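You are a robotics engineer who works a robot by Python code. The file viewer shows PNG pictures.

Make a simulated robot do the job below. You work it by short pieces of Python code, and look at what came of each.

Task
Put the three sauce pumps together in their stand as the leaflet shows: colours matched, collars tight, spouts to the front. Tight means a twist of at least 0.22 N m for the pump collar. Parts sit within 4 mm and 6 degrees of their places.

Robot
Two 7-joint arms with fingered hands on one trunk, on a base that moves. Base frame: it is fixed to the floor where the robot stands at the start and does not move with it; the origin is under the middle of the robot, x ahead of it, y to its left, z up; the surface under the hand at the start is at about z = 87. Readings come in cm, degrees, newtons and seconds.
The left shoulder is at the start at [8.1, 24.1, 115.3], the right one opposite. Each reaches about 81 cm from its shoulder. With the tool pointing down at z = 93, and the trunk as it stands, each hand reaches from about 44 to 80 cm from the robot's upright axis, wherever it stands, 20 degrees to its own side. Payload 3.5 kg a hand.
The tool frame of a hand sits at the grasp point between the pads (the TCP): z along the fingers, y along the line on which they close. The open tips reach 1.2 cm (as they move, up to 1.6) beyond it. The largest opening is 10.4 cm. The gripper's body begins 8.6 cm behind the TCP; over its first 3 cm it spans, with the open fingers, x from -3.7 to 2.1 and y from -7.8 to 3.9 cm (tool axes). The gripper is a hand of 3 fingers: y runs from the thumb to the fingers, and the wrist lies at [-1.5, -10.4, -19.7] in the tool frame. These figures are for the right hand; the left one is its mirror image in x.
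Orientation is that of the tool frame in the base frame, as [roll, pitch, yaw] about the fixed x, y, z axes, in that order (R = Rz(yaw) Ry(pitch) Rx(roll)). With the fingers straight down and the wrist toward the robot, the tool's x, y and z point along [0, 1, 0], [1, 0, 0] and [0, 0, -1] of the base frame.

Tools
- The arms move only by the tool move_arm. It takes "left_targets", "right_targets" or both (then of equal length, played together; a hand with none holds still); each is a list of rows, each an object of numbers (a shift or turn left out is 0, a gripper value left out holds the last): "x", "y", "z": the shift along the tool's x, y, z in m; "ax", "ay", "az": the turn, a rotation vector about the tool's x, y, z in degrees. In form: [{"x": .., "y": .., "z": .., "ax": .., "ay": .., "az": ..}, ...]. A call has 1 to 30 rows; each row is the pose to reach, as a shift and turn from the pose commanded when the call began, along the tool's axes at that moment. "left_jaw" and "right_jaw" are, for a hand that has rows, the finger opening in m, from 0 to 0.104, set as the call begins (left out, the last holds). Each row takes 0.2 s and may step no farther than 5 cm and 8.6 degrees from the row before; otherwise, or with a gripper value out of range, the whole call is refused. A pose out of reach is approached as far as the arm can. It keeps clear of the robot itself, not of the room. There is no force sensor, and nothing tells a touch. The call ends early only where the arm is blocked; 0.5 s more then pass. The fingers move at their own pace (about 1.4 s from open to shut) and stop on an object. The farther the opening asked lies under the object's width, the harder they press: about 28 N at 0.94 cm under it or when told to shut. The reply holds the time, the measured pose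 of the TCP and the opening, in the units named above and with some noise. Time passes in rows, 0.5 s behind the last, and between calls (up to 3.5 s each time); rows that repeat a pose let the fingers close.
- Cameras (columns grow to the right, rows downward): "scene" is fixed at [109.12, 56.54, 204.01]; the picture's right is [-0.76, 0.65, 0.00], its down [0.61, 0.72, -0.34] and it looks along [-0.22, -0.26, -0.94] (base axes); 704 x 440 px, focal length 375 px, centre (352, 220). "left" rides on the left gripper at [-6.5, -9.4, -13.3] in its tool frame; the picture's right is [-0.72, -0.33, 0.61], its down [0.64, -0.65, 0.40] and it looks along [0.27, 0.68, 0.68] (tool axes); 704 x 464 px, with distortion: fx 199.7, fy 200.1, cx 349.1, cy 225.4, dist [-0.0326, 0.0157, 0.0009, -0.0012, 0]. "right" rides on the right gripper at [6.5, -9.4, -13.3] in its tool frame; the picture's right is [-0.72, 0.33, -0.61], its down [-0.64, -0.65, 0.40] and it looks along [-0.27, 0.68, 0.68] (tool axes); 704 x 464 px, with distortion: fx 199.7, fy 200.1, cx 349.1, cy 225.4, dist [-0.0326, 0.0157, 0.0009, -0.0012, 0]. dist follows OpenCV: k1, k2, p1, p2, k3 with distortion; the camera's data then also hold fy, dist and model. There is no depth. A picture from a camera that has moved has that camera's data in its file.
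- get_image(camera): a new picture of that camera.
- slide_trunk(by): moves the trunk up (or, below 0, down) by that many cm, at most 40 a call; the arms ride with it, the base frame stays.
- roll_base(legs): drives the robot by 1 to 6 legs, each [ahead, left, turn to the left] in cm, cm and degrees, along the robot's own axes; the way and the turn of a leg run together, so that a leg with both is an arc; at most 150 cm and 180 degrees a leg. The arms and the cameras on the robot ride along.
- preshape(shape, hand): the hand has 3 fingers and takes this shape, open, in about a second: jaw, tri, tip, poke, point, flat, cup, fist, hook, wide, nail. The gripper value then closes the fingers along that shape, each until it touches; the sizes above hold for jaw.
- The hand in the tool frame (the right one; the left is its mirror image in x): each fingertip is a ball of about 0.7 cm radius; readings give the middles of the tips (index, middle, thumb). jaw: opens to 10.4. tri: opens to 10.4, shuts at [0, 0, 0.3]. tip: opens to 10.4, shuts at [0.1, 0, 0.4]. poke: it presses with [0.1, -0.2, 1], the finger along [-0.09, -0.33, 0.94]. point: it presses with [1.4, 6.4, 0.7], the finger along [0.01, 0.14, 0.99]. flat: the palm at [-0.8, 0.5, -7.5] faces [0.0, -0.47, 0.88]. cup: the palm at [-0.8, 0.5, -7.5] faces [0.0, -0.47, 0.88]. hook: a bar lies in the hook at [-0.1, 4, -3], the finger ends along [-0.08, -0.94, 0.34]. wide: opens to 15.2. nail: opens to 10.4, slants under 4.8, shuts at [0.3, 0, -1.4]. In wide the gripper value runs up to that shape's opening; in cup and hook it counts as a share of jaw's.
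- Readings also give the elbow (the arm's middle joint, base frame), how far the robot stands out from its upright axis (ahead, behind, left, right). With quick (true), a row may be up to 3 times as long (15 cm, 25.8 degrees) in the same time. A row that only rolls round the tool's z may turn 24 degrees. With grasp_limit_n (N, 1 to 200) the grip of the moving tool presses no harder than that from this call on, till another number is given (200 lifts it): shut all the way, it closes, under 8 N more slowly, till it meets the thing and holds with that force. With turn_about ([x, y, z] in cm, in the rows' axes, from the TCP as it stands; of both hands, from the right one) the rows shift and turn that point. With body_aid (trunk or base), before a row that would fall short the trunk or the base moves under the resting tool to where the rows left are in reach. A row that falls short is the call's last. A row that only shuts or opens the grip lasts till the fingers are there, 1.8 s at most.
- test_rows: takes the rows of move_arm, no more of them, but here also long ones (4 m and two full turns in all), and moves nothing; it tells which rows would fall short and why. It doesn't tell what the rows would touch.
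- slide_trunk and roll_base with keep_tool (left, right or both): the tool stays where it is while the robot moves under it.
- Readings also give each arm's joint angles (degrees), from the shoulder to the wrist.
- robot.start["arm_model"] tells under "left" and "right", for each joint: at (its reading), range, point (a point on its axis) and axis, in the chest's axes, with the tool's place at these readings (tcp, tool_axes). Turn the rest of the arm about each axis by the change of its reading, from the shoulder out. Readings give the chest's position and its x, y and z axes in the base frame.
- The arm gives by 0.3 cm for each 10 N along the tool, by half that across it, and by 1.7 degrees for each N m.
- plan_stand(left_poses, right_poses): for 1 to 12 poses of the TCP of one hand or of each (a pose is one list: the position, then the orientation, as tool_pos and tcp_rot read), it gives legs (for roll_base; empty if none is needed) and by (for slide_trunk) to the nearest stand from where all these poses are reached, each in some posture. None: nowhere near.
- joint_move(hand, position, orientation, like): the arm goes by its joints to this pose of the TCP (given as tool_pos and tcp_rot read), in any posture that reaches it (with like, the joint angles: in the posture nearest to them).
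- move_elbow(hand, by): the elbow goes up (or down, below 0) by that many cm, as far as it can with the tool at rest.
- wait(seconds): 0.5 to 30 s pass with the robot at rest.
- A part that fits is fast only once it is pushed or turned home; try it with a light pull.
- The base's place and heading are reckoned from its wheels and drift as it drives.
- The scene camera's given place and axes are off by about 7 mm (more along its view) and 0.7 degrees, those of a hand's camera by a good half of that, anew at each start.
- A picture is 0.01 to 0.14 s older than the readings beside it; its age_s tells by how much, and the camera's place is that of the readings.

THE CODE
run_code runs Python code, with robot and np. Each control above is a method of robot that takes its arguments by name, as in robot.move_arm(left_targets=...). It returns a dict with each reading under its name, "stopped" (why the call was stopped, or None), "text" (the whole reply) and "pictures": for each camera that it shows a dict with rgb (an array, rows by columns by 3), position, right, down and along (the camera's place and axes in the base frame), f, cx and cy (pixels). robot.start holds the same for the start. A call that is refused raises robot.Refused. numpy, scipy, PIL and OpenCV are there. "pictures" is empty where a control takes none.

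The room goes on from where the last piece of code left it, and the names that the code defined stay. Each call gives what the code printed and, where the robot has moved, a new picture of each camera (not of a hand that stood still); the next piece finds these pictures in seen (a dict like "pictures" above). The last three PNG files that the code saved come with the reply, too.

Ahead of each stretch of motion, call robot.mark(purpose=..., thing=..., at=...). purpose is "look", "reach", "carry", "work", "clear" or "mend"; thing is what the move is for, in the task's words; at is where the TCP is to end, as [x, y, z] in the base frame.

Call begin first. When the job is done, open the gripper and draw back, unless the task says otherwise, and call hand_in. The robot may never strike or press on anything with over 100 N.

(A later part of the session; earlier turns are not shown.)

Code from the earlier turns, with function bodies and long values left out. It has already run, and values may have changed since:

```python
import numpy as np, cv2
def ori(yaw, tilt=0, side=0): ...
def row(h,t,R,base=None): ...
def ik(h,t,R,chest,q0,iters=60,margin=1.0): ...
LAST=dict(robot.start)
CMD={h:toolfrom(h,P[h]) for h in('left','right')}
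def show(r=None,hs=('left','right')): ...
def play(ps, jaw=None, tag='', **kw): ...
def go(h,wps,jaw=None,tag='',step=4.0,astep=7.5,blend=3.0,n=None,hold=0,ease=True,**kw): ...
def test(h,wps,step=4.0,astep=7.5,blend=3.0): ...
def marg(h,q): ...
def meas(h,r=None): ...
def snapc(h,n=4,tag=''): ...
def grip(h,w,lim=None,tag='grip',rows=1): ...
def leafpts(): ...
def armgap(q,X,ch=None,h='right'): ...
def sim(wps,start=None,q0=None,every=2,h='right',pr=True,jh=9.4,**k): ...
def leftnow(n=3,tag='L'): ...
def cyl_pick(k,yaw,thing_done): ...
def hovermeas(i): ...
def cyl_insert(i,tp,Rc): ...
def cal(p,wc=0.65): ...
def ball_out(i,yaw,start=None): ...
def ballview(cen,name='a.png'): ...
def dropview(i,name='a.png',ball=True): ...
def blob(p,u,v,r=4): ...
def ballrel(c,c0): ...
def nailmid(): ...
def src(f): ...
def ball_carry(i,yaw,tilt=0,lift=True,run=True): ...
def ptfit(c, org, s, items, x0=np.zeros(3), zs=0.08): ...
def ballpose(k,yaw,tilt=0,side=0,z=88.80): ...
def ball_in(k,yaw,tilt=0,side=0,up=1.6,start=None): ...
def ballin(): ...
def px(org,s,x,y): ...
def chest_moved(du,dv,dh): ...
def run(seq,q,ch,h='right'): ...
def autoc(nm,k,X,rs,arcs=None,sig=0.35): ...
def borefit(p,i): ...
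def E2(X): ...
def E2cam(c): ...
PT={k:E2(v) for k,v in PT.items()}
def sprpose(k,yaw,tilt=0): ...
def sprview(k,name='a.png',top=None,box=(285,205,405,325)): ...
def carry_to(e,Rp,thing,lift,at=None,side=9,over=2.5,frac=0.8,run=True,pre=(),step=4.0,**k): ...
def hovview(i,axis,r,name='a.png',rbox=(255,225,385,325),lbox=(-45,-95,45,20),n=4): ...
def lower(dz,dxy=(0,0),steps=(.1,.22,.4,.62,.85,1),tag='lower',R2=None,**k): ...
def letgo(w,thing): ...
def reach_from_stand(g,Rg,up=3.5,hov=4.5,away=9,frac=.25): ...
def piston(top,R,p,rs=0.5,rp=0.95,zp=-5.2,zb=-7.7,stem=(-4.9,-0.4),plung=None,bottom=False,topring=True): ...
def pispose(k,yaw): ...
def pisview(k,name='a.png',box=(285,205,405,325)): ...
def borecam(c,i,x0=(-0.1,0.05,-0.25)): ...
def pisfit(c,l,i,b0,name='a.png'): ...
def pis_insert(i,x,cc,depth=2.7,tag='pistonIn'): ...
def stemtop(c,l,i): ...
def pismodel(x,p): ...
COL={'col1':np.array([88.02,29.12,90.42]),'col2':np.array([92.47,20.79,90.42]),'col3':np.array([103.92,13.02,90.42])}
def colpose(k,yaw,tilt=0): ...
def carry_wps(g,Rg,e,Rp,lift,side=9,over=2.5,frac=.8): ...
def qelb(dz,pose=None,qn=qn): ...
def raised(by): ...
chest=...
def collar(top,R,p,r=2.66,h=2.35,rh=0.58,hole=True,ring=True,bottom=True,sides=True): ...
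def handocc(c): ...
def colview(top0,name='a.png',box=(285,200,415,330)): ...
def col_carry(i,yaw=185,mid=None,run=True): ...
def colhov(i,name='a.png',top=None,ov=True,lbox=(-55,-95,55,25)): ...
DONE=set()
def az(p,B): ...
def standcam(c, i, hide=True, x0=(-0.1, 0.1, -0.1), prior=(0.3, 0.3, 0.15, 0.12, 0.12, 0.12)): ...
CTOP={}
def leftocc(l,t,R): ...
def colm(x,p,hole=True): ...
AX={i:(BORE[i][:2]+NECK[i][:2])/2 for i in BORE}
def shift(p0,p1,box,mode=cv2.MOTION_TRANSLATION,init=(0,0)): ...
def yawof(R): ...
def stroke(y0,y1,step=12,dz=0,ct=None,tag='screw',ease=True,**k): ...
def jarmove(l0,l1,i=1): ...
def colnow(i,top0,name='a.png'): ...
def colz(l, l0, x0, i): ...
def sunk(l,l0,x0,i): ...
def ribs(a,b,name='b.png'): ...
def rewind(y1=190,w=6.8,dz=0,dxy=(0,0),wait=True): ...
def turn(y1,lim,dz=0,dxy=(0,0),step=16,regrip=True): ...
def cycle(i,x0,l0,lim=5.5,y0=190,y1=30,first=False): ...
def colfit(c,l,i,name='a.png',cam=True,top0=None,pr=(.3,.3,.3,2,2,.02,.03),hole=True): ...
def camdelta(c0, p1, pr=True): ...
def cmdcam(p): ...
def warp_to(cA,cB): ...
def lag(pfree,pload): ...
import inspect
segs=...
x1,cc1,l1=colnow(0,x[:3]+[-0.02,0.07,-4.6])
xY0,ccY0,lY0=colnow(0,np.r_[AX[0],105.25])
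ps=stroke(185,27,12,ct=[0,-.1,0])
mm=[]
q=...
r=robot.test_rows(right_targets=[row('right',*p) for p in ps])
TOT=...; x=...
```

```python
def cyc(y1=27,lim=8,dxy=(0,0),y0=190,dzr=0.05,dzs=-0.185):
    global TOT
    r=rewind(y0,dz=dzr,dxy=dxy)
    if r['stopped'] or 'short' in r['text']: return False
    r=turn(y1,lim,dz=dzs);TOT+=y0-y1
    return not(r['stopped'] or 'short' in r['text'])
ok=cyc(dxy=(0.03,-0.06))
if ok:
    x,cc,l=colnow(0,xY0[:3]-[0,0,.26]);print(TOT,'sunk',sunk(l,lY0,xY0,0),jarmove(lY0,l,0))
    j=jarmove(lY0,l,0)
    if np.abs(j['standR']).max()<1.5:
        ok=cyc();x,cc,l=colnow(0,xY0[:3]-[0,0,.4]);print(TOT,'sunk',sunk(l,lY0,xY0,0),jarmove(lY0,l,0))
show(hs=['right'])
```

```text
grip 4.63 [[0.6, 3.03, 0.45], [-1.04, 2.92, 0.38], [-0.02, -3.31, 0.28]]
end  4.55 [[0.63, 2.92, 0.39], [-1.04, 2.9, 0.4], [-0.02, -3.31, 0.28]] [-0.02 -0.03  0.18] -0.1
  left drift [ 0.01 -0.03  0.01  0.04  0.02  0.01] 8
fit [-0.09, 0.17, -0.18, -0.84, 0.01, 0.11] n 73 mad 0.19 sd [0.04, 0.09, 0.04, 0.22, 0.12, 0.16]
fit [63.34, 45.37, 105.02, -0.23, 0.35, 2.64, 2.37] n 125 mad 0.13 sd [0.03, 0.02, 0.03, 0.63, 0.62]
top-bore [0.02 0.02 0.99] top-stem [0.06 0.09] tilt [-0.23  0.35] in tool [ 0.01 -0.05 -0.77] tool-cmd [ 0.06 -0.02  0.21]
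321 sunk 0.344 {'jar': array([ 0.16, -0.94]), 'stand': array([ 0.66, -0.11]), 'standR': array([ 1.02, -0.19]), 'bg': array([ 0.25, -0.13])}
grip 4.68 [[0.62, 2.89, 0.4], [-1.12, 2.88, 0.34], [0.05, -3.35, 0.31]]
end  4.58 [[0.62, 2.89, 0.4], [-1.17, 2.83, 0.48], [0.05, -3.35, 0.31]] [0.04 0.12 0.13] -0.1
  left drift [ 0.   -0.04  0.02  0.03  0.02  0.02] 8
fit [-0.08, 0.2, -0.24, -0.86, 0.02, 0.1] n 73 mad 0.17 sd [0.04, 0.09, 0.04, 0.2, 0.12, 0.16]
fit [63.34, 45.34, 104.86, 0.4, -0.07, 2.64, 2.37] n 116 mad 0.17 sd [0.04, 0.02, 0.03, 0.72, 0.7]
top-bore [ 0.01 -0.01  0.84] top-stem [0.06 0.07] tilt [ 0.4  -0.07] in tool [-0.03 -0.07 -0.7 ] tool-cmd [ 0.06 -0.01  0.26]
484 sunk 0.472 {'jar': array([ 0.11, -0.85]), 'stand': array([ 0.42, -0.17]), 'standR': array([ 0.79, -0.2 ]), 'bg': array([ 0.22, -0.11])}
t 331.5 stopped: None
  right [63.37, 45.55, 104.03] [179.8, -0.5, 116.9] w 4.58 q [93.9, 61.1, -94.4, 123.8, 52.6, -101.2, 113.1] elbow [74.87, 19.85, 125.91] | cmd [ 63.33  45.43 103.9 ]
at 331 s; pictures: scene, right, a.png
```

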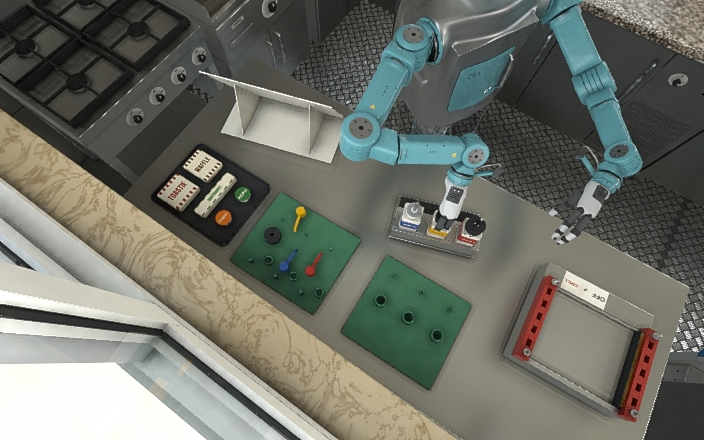

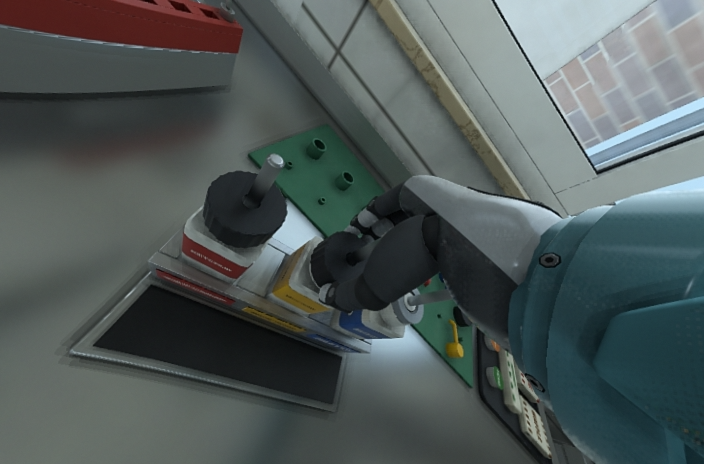

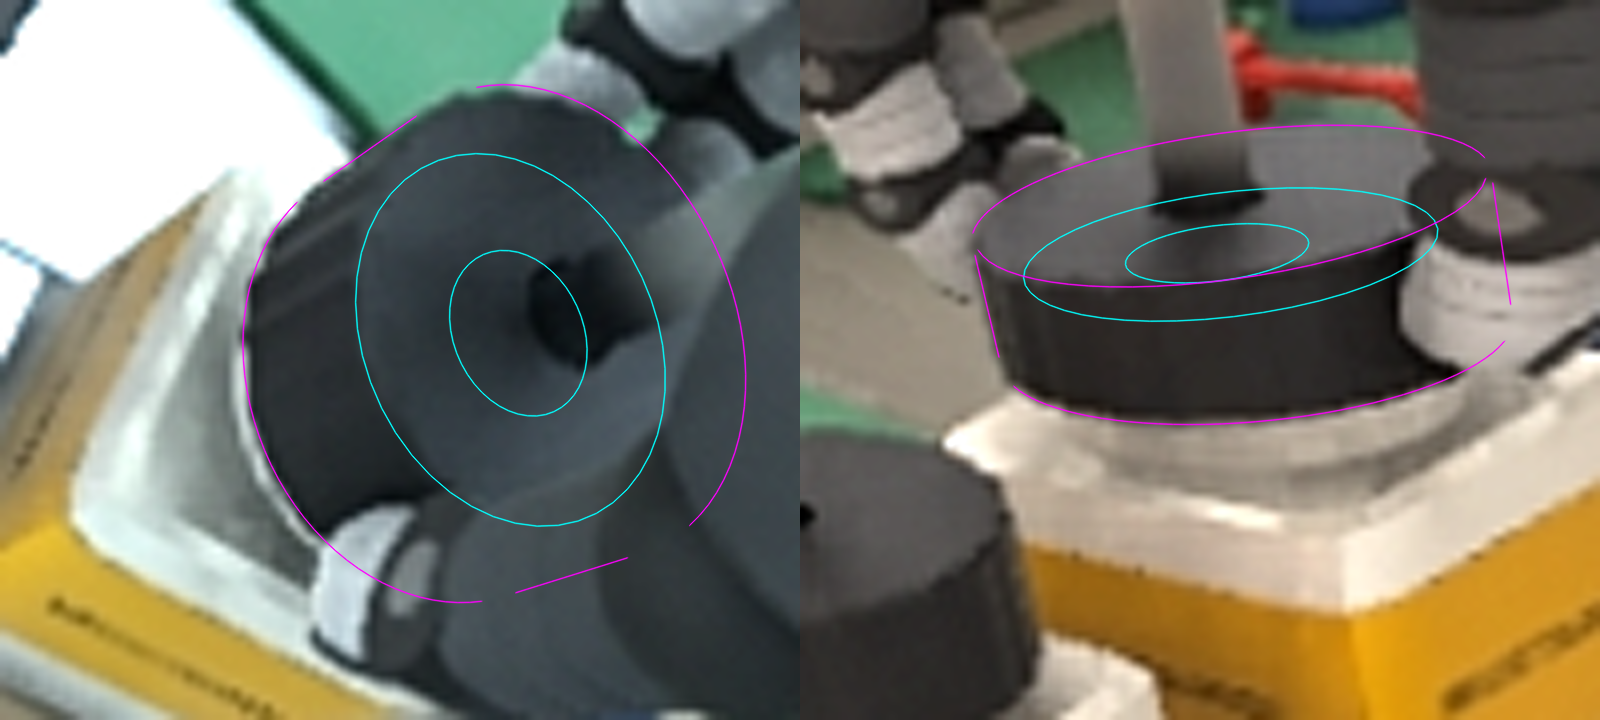

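```python
for k in range(3):
    ok=cyc()
    l=leftnow(3);j=jarmove(lY0,l,0);print(TOT,j)
    if not ok or np.abs(j['standR']).max()>2.5: break
x,cc,l=colnow(0,xY0[:3]-[0,0,TOT/1200]);print(TOT,'sunk',sunk(l,lY0,xY0,0));show(hs=['right'])
```

```text
grip 4.65 [[0.59, 3.05, 0.41], [-1.14, 2.72, 0.43], [0.02, -3.26, 0.28]]
end  4.54 [[0.6, 2.91, 0.42], [-1.1, 2.77, 0.29], [-0.08, -3.33, 0.27]] [ 0.11 -0.2   0.07] 0.1
  left drift [ 0.   -0.05  0.04  0.06  0.03  0.01] 8
647 {'jar': array([-0.48, -0.63]), 'stand': array([ 0.43, -0.06]), 'standR': array([ 0.69, -0.13]), 'bg': array([ 0.1 , -0.01])}
grip 4.69 [[0.58, 3.01, 0.37], [-1.09, 2.82, 0.42], [-0.04, -3.27, 0.24]]
end  4.63 [[0.58, 3.01, 0.37], [-1.08, 2.81, 0.42], [0.09, -3.3, 0.32]] [ 0.08 -0.23  0.12] -0.1
  left drift [ 0.03 -0.05  0.02  0.02  0.03  0.  ] 8
810 {'jar': array([-0.42, -0.7 ]), 'stand': array([ 0.35, -0.04]), 'standR': array([ 0.65, -0.11]), 'bg': array([ 0.06, -0.09])}
grip 4.62 [[0.61, 2.98, 0.46], [-1.16, 2.87, 0.37], [0.01, -3.26, 0.34]]
end  4.49 [[0.56, 2.9, 0.43], [-1.08, 2.82, 0.41], [-0.1, -3.46, 0.34]] [ 0.09 -0.15  0.12] 0.2
  left drift [ 0.01 -0.04  0.02  0.03  0.03 -0.  ] 8
973 {'jar': array([-0.67, -0.65]), 'stand': array([ 0.32, -0.13]), 'standR': array([ 0.56, -0.16]), 'bg': array([ 0.04, -0.08])}
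  left drift [ 0.01 -0.05  0.02  0.03  0.02  0.  ] 8
fit [-0.06, 0.12, -0.23, -0.76, 0.02, 0.01] n 73 mad 0.2 sd [0.03, 0.06, 0.04, 0.17, 0.12, 0.1]
fit [63.31, 45.46, 104.47, 0.33, 0.48, 2.64, 2.37] n 128 mad 0.15 sd [0.03, 0.02, 0.03, 0.59, 0.63]
top-bore [-0.01  0.11  0.45] top-stem [0.03 0.18] tilt [0.33 0.48] in tool [ 0.02 -0.05 -0.73] tool-cmd [0.05 0.05 0.24]
973 sunk 0.085
t 355.1 stopped: None
  right [63.42, 45.28, 103.62] [180.0, -0.3, 117.2] w 4.49 q [95.1, 60.9, -96.8, 123.4, 52.6, -99.7, 113.5] elbow [74.81, 20.11, 126.09] | cmd [ 63.33  45.43 103.5 ]
at 355 s; pictures: scene, right, a.png
```

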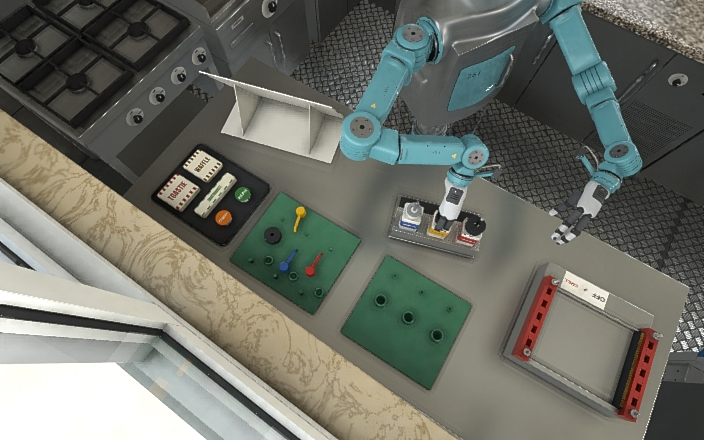

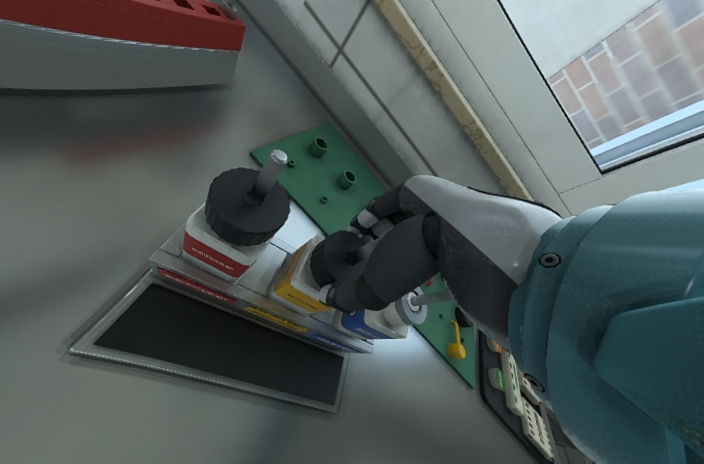

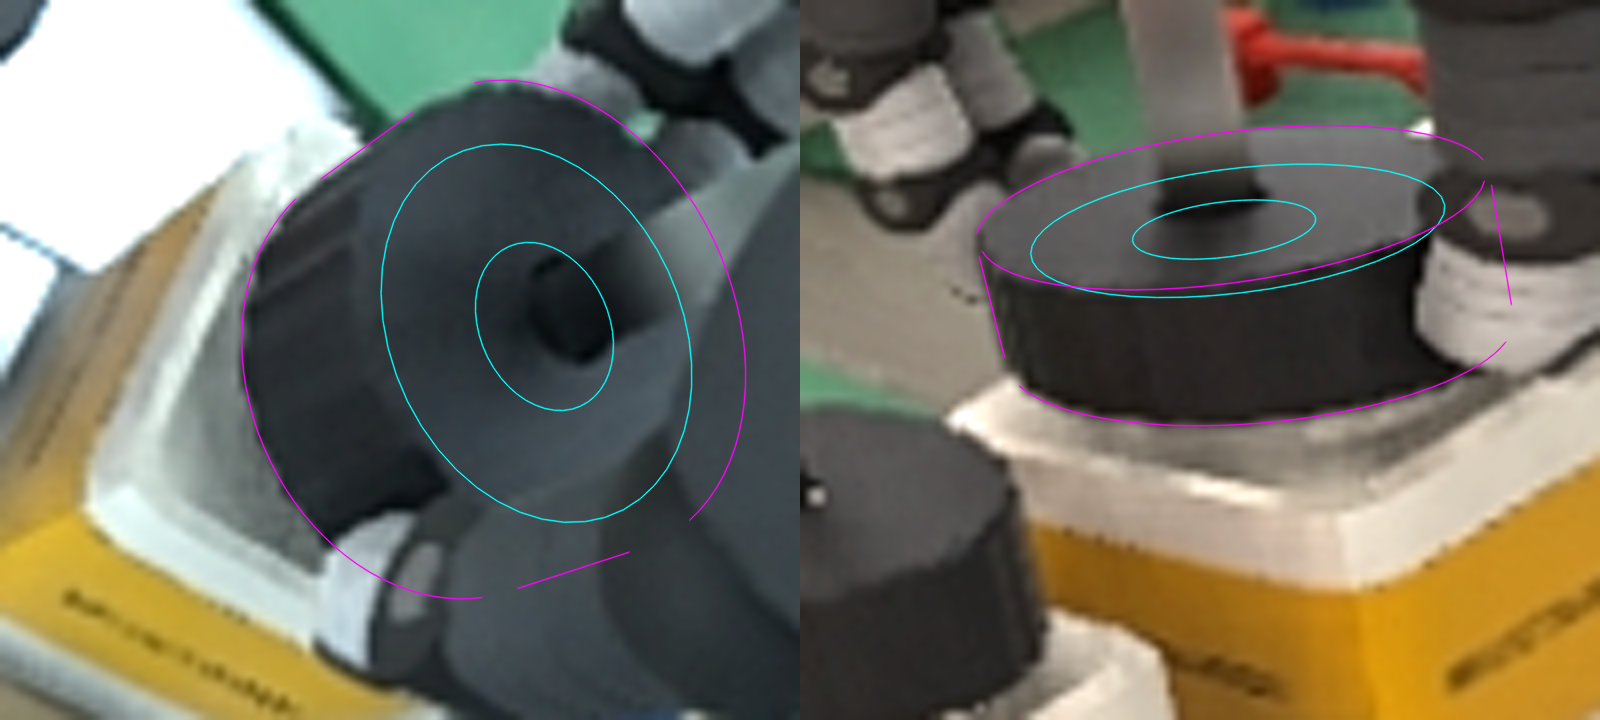

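```python
rewind(190,dz=0.03,dxy=(0,-0.03));grip('right',0,13);print(LAST['right_fingertips']);a0=snapc('right',6)
turn(78,13,dz=-0.12,regrip=False); TOT+=112; b0=snapc('right',6); ribs(a0,b0)
l=leftnow(3);print(TOT,jarmove(lY0,l,0));show(hs=['right'])
```

```text
[[0.66, 2.97, 0.34], [-1.16, 2.78, 0.38], [-0.01, -3.51, 0.33]]
end  4.42 [[0.58, 2.79, 0.38], [-1.26, 2.67, 0.4], [0.07, -3.25, 0.33]] [-0.07 -0.06  0.  ] 0.0
  left drift [ 0.03 -0.04  0.01  0.02  0.01 -0.01] 8
1085 {'jar': array([ 0.67, -0.72]), 'stand': array([0.39, 0.08]), 'standR': array([ 0.69, -0.04]), 'bg': array([0.07, 0.03])}
t 362.3 stopped: None
  right [63.17, 45.4, 103.41] [179.9, 0.1, 168.0] w 4.42 q [100.1, 77.9, -102.7, 126.3, 54.8, -61.3, 59.8] elbow [77.16, 11.24, 126.35] | cmd [ 63.24  45.46 103.41]
at 363 s; pictures: scene, right, b.png
```

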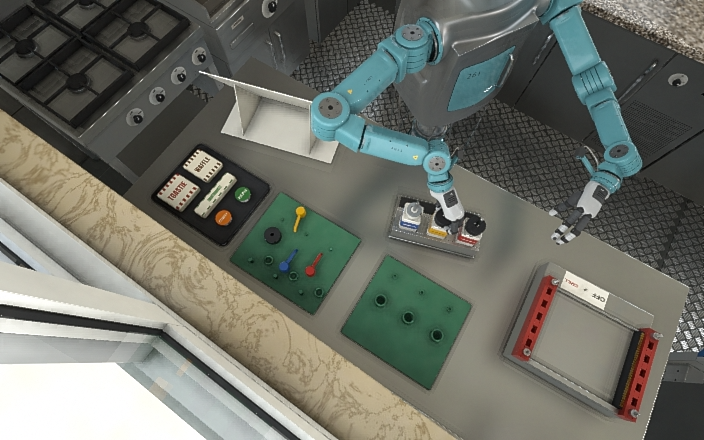

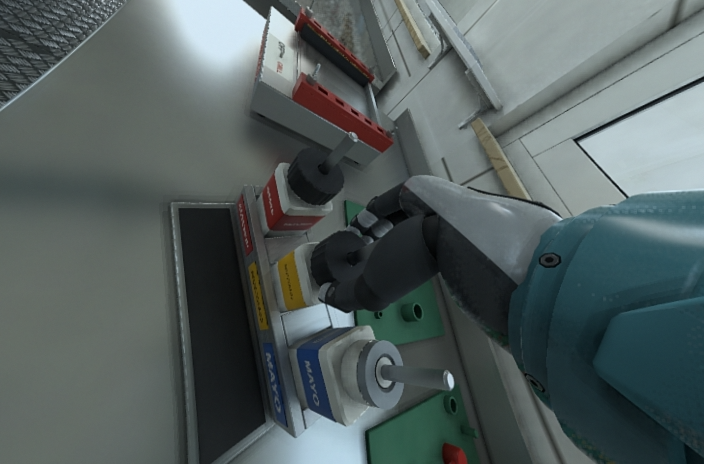

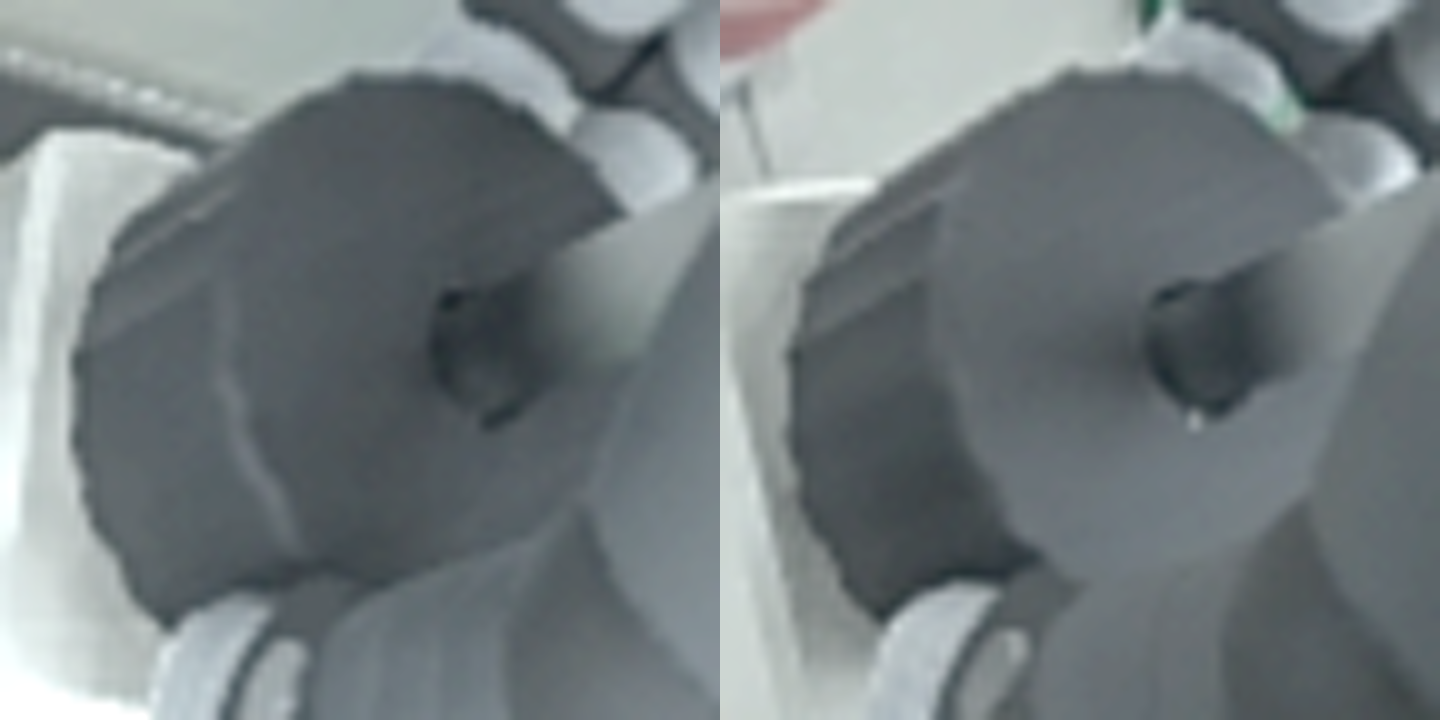

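```python
def tighten(ys,lim,i,l0):
    global TOT
    for y in ys:
        y0=yawof(CMD['right'][1])%360;turn(y,lim,dz=-0.01,regrip=False,step=12);TOT+=y0-y
        th=LAST['right_fingertips'][2][0];lagy=yawof(meas('right')[1])-yawof(CMD['right'][1])
        print(round(TOT),'thumb x',th,'lag',round(lagy,2),jarmove(l0,leftnow(3),i))
        if th<-0.22 or lagy>0.45: break
tighten([58,42],13,0,lY0);b1=snapc('right',8);ribs(b0,b1)
```

```text
end  4.36 [[0.58, 2.79, 0.38], [-1.1, 2.68, 0.51], [-0.13, -3.27, 0.22]] [ 0.07 -0.05 -0.06] 0.2
  left drift [ 0.02 -0.02  0.01  0.02  0.04  0.02] 8
1105 thumb x -0.13 lag 0.2 {'jar': array([ 0.36, -0.86]), 'stand': array([ 0.68, -0.17]), 'standR': array([ 1.05, -0.22]), 'bg': array([ 0.13, -0.17])}
end  4.35 [[0.69, 2.75, 0.41], [-1.1, 2.68, 0.51], [-0.26, -3.37, 0.31]] [ 0.03 -0.   -0.06] 0.7
  left drift [ 0.01  0.01 -0.01  0.    0.02  0.02] 8
1121 thumb x -0.26 lag 0.7 {'jar': array([ 0.77, -1.07]), 'stand': array([ 1.  , -0.32]), 'standR': array([ 1.5 , -0.31]), 'bg': array([ 0.22, -0.25])}
at 364 s; pictures: scene, right, b.png
```

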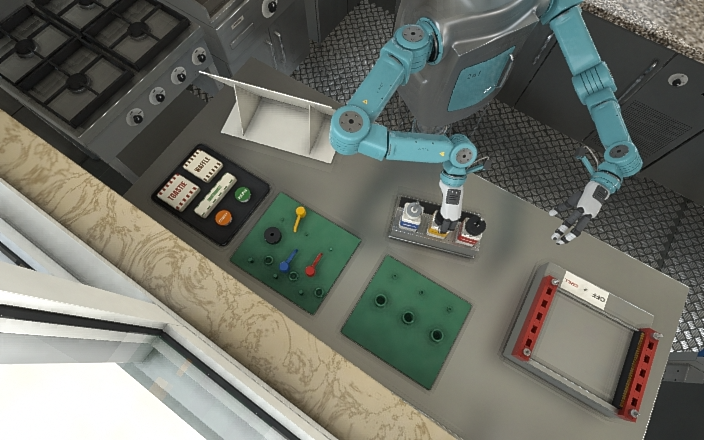

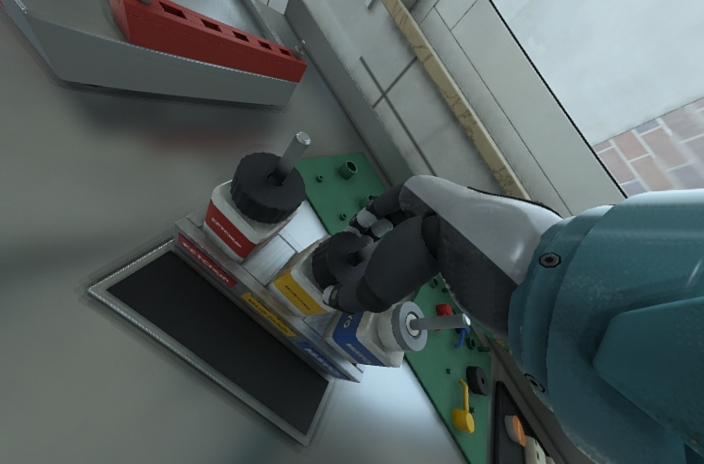

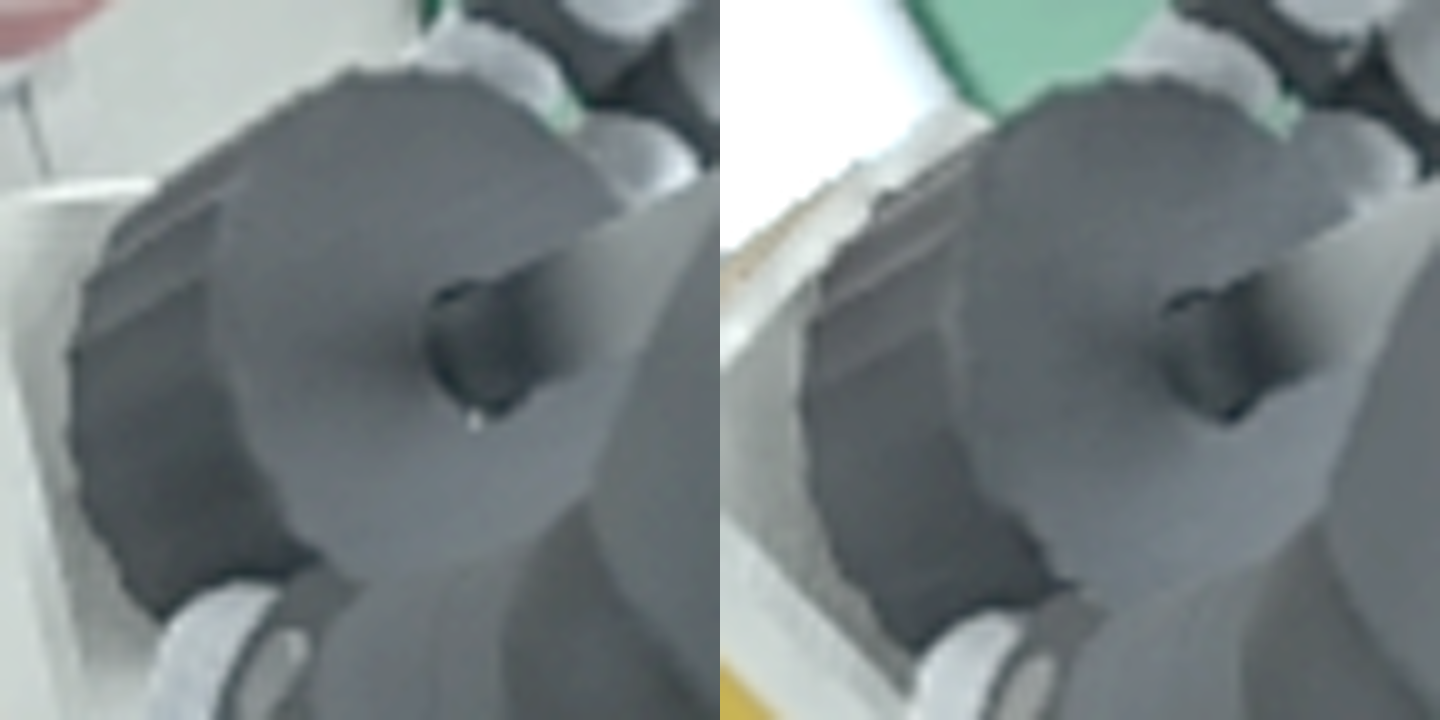

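```python
tighten([34],13,0,lY0);b2=snapc('right',8);ribs(b1,b2);show(hs=['right'])
```

```text
end  4.31 [[0.6, 2.78, 0.37], [-0.93, 2.74, 0.33], [-0.26, -3.37, 0.31]] [0.   0.01 0.08] 0.7
  left drift [ 0.04 -0.04 -0.    0.03  0.02 -0.  ] 8
1129 thumb x -0.26 lag 0.7 {'jar': array([ 0.05, -0.66]), 'stand': array([0.42, 0.05]), 'standR': array([ 0.82, -0.1 ]), 'bg': array([ 0.03, -0.07])}
t 365.4 stopped: None
  right [63.32, 45.42, 103.46] [179.8, -0.4, 124.7] w 4.31 q [98.2, 63.6, -101.0, 125.4, 51.0, -93.6, 107.8] elbow [75.33, 18.68, 126.87] | cmd [ 63.32  45.41 103.38]
at 365 s; pictures: scene, right, b.png
```

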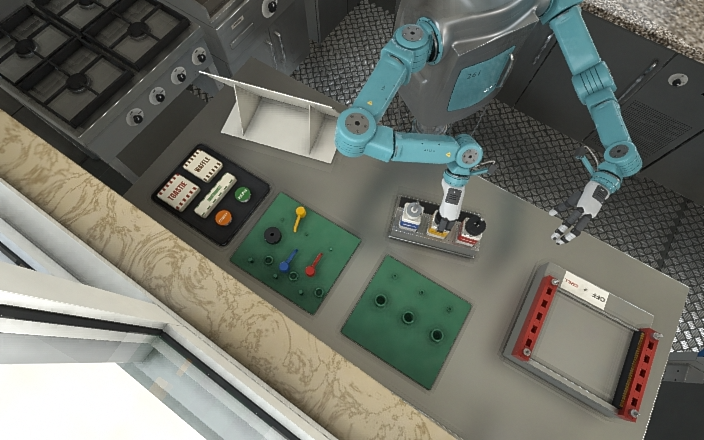

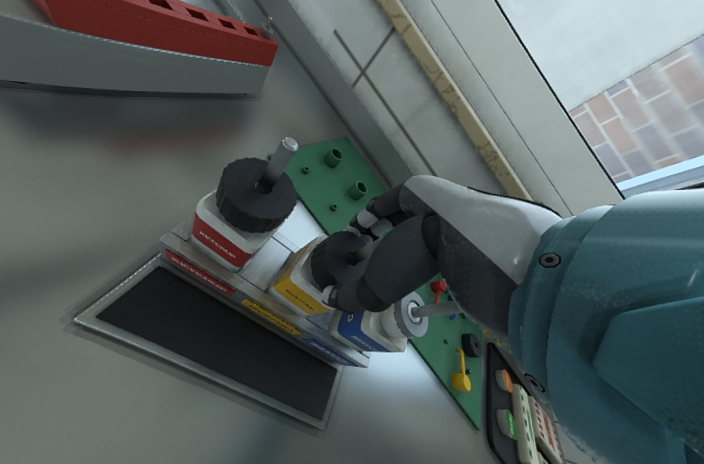

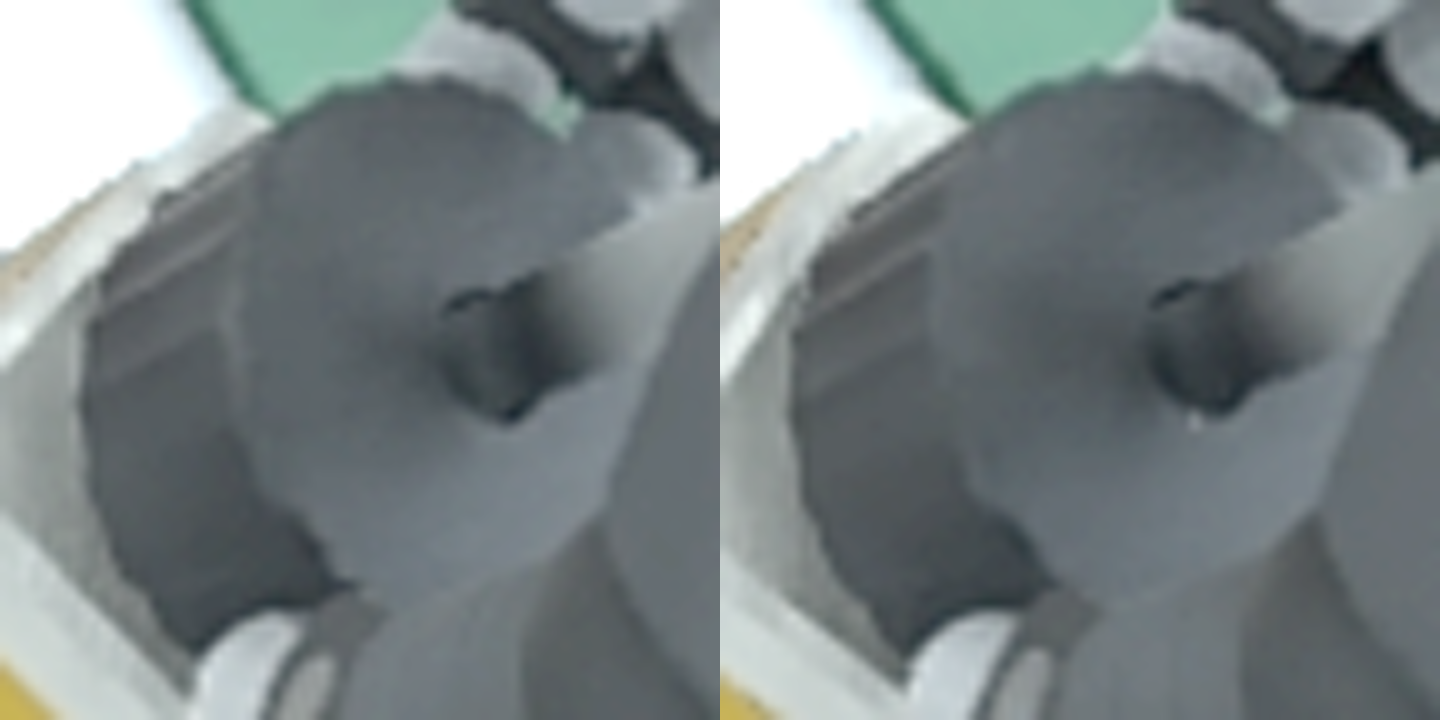

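```python
letgo(7.2,'pump collar');b3=snapc('right',8);camdelta(cal(b2),b3);show(hs=['right']);print(LAST['right_fingertips'])
x,cc,l=colnow(0,np.r_[63.33,45.4,104.35]);print(x,jarmove(lY0,l,0));lY1=l
```

```text
hand moved [-0.01 -0.01  0.03] turned [ 0.05  0.02 -0.8 ] sd yaw 0.005 n 206 -> twist held 0.47 N m
t 366.7 stopped: None
  right [63.31, 45.43, 103.46] [179.8, -0.5, 124.1] w 7.19 q [98.1, 63.3, -100.9, 125.2, 51.1, -94.1, 108.5] elbow [75.04, 18.48, 127.05] | cmd [ 63.32  45.41 103.38]
[[0.61, 4.21, 0.38], [-1.13, 4.26, 0.44], [0.03, -4.44, 0.37]]
  left drift [ 0.02 -0.04  0.    0.03  0.   -0.  ] 8
fit [-0.09, 0.08, -0.13, -0.74, 0.02, 0.2] n 83 mad 0.16 sd [0.03, 0.09, 0.04, 0.22, 0.12, 0.17]
fit [63.31, 45.35, 104.36, 1.28, 0.1, 2.64, 2.37] n 155 mad 0.17 sd [0.03, 0.02, 0.02, 0.62, 0.51]
top-bore [-0.01  0.    0.34] top-stem [0.03 0.07] tilt [1.28 0.1 ] in tool [-0.02 -0.13 -0.84] tool-cmd [0.09 0.05 0.15]
[ 63.31  45.35 104.36   1.28   0.1    2.64   2.37] {'jar': array([-0.05, -0.63]), 'stand': array([ 0.44, -0.01]), 'standR': array([ 0.74, -0.09]), 'bg': array([ 0.06, -0.  ])}
at 367 s; pictures: scene, right, a.png
```

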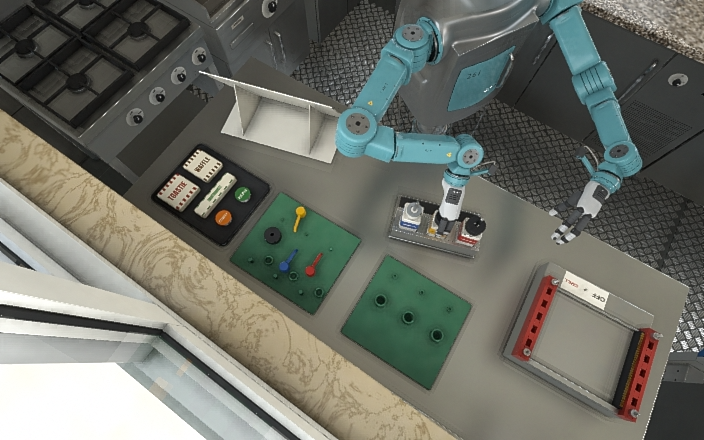

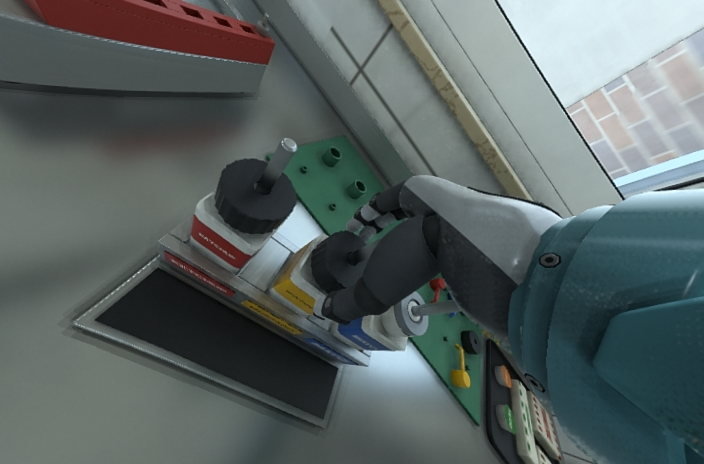

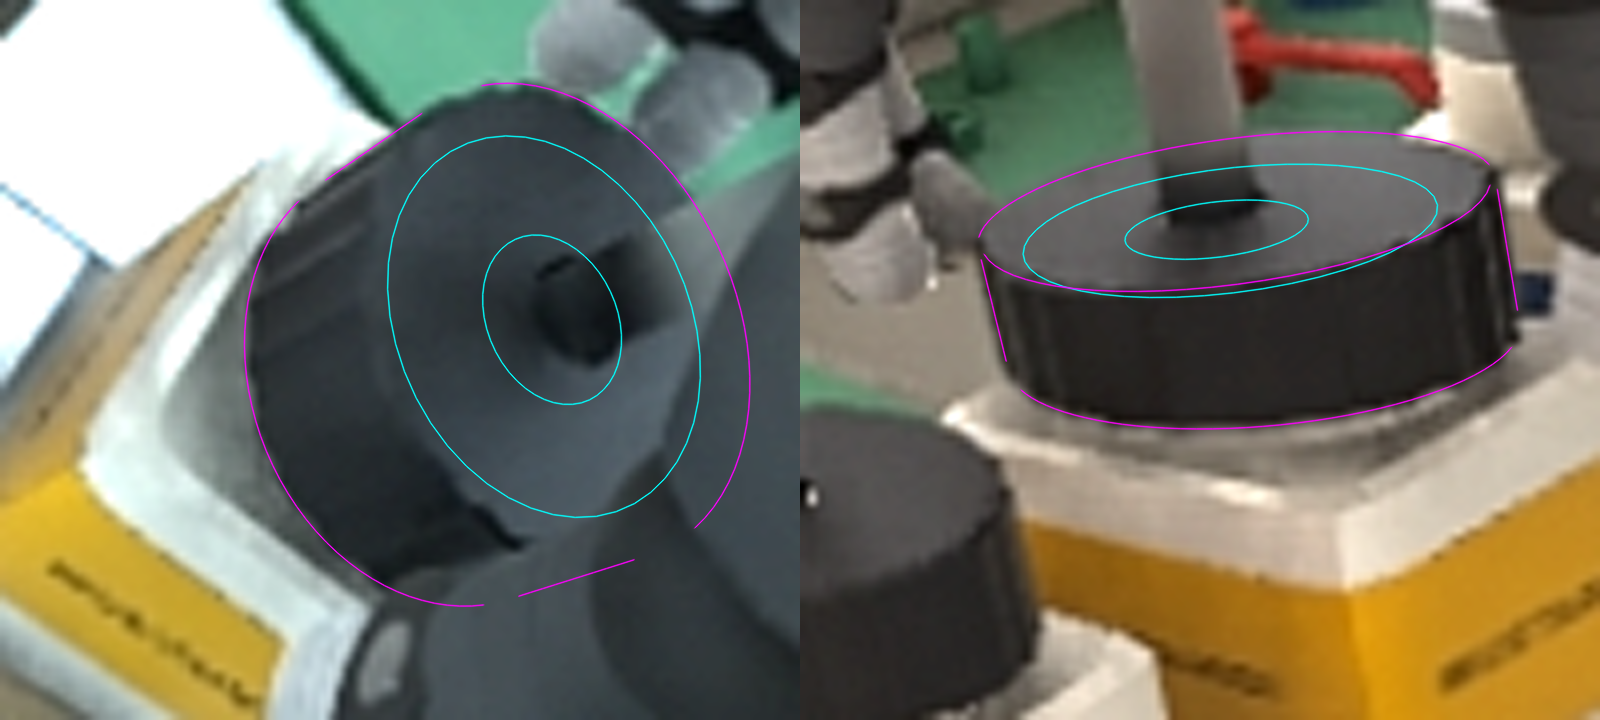

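```python
DONE.add(0);CTOP[0]=np.array([63.31,45.35,104.36])
def dseg(p,a,b):
    s=np.clip((p-a)@(b-a)/((b-a)@(b-a)),0,1);return np.linalg.norm(p-a-s*(b-a))
t,R=CMD['right']
for yaw in (-10,0,10,20,30):
    g,Rg=colpose('col3',yaw)
    w=[(t+[0,0,9.3],R),(np.array([78,33.6,112.6]),ori(34+(yaw-34)*.4)),(g+[-3,2.4,8],Rg),(g+[0,0,3.5],Rg),(g,Rg)]
    print(yaw);sim(w,jh=15.4,blend=2.0,pr=False);test('right',w,blend=2.0)
    tips=[g+Rg@np.array(a) for a in([0.6,4.3,.3],[-1.1,4.3,.4],[0,-4.4,.2])]
    print({k:round(min(dseg(tp[:2],*v) for tp in tips),1) for k,v in segs.items()},[round(min(np.hypot(*(tp[:2]-p)) for tp in tips),1) for p in np.array([(109.6,18.8),(113.7,15.6),(110.7,24.5)])])
print({k:v for k,v in PT.items()})
```

```text
-10
rows 19 max err 0.01 min leaf 4.0 min jars 13.3 min margin 11.0 q end [ 106.  105. -132.   75.   52.  -47.   87.]
19 every row is in reach
{'red': np.float64(14.4), 'blue': np.float64(8.0), 'yel': np.float64(3.1)} [np.float64(6.1), np.float64(6.1), np.float64(11.9)]
0
rows 19 max err 0.01 min leaf 3.0 min jars 13.3 min margin 12.0 q end [ 109.  108. -132.   75.   52.  -42.   74.]
19 every row is in reach
{'red': np.float64(15.1), 'blue': np.float64(8.7), 'yel': np.float64(3.7)} [np.float64(5.4), np.float64(5.9), np.float64(11.2)]
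10
rows 19 max err 0.01 min leaf 2.2 min jars 13.3 min margin 13.0 q end [ 112.  111. -132.   74.   57.  -36.   58.]
19 every row is in reach
{'red': np.float64(15.9), 'blue': np.float64(9.3), 'yel': np.float64(4.4)} [np.float64(4.7), np.float64(5.8), np.float64(10.5)]
20
rows 19 max err 0.02 min leaf 1.5 min jars 13.3 min margin 13.0 q end [ 114.  113. -132.   71.   67.  -31.   37.]
19 every row is in reach
{'red': np.float64(16.1), 'blue': np.float64(8.5), 'yel': np.float64(5.1)} [np.float64(4.2), np.float64(5.8), np.float64(9.9)]
30
rows 19 max err 0.02 min leaf 0.8 min jars 13.4 min margin 13.0 q end [ 118.  114. -133.   68.   82.  -30.   12.]
19 every row is in reach
{'red': np.float64(15.4), 'blue': np.float64(7.8), 'yel': np.float64(5.9)} [np.float64(3.9), np.float64(5.7), np.float64(9.5)]
{'bBL': array([69.2 , 41.96, 93.8 ]), 'bBR': array([72.61, 37.19, 93.8 ]), 'bFL': array([64.56, 38.68, 93.8 ]), 'bFR': array([67.9 , 33.92, 93.79]), 'ball1': array([96.05, 49.11, 88.82]), 'ball2': array([101.19,  49.73,  88.83]), 'ball3': array([98.83, 63.17, 88.83]), 'blue': array([107.04,  23.85,  90.62]), 'bluetip': array([100.86,  21.64,  88.87]), 'bore-1': array([ 68.53,  37.9 , 104.05]), 'bore0': array([ 63.31,  45.35, 104.05]), 'bore1': array([ 58.15,  52.66, 104.04]), 'col1': array([88.01, 29.11, 90.42]), 'col2': array([92.45, 20.8 , 90.42]), 'col3': array([103.84,  13.04,  90.42]), 'cyl1': array([ 90.87,  50.5 , 102.27]), 'cyl2': array([ 87.85,  59.56, 102.24]), 'cyl3': array([ 84.82,  68.56, 102.27]), 'hold1': array([90.87, 50.53, 90.91]), 'hold2': array([87.86, 59.53, 90.9 ]), 'jarB': array([ 99.14,  55.75, 102.87]), 'jarR': array([ 82.08,  51.26, 102.88]), 'jarY': array([ 93.76,  68.97, 102.88]), 'mAfl': array([109.02,  40.63,  87.48]), 'mAfr': array([119.09,  10.52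,  87.92]), 'mAnl': array([82.75, 31.67, 87.33]), 'mAnr': array([92.47,  1.83, 87.88]), 'mBfl': array([96.38, 78.27, 87.41]), 'mBfr': array([105.59,  49.69,  87.79]), 'mBnl': array([70.09, 69.2 , 87.71]), 'mBnr': array([79.48, 41.02, 87.53]), 'neck-1': array([ 68.46,  37.98, 102.99]), 'neck0': array([ 63.21,  45.31, 103.  ]), 'neck1': array([ 58.02,  52.58, 102.99]), 'p1': array([103.58,  36.73,  95.82]), 'p2': array([106.57,  27.76,  95.82]), 'p3': array([109.6 ,  18.76,  95.83]), 'peg1': array([92.31, 28.16, 88.56]), 'peg2': array([98.27, 10.16, 88.56]), 'rBL': array([58.71, 56.76, 93.79]), 'rBR': array([62.07, 51.9 , 93.8 ]), 'rFL': array([53.99, 53.45, 93.8 ]), 'rFR': array([57.39, 48.65, 93.81]), 'red': array([101.71,  30.  ,  90.61]), 'redtip': array([95.51, 27.62, 88.87]), 'ring1': array([82.32, 47.68, 88.81]), 'ring2': array([79.31, 56.68, 88.81]), 'ring3': array([76.31, 65.7 , 88.83]), 's1': array([107.62,  33.38,  96.39]), 's1b': array([107.56,  33.42,  88.35]), 's2': array([110.73,  24.48,  96.39]), 's2b': array([110.66,  24.51,  88.34]), 's3': array([113.74,  15.48,  96.39]), 's3b': array([113.67,  15.68,  88.34]), 'sLB': array([58.7 , 58.57, 93.79]), 'sLF': array([52.3 , 54.04, 93.79]), 'sRB': array([74.24, 36.69, 93.81]), 'sRF': array([67.91, 32.14, 93.8 ]), 'trLF': array([47.35, 49.93, 88.24]), 'trRF': array([62.52, 28.84, 88.24]), 'yBL': array([63.98, 49.33, 93.79]), 'yBR': array([67.29, 44.61, 93.81]), 'yFL': array([59.25, 46.08, 93.81]), 'yFR': array([62.62, 41.29, 93.8 ]), 'yel': array([92.1 , 12.28, 90.62]), 'yeltip': array([97.49, 16.15, 88.87])}
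at 367 s; pictures: scene
```

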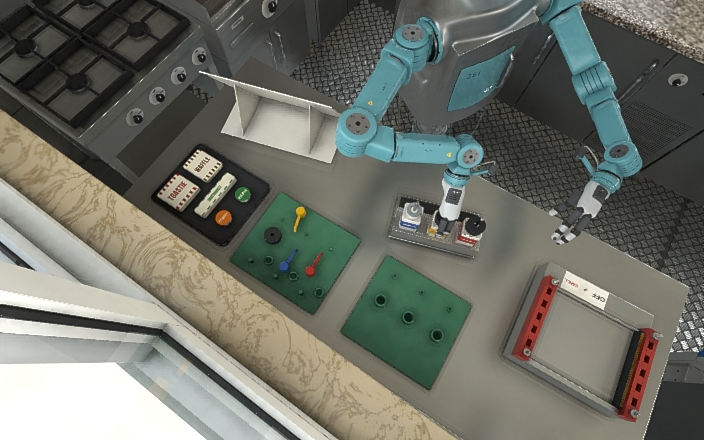

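```python
yaw=-8;COL['col3']=np.array([103.88,13.03,90.42]);g,Rg=colpose('col3',yaw);t,R=CMD['right']
w=[(t+[0,0,9.4],R),(np.array([78,33.6,112.6]),ori(34+(yaw-34)*.45)),(g+[-3,2.4,9],Rg),(g+[0,0,5],Rg),(g+[0,0,2.2],Rg)]
if test('right',w,blend=2.0):
    robot.mark(purpose='reach',thing='pump collar',at=[float(a) for a in g])
    go('right',w,jaw=7.2,tag='reachCol3',blend=2.0,hold=1);show(hs=['right'])
    print('leaf gap',armgap(np.array(LAST['right_joint angles']),leafpts()))
    c,top=colview(COL['col3'],box=(285,180,425,330));print(top,COL['col3']);C3a=c
```

```text
19 every row is in reach
t 371.3 stopped: None
  right [103.82, 12.93, 91.81] [-179.8, -0.1, 82.1] w 7.17 q [104.5, 108.1, -124.6, 77.8, 51.7, -50.3, 80.1] elbow [74.47, -4.2, 123.65] | cmd [103.85  13.03  91.94]
leaf gap 3.777484934463582
fit [103.92, 12.97] n 95 mad 0.18 sd [0.02, 0.01]
collar top in tool [0.01 0.13 1.46]
[103.92  12.97  90.42] [103.88  13.03  90.42]
at 371 s; pictures: scene, right, a.png
```

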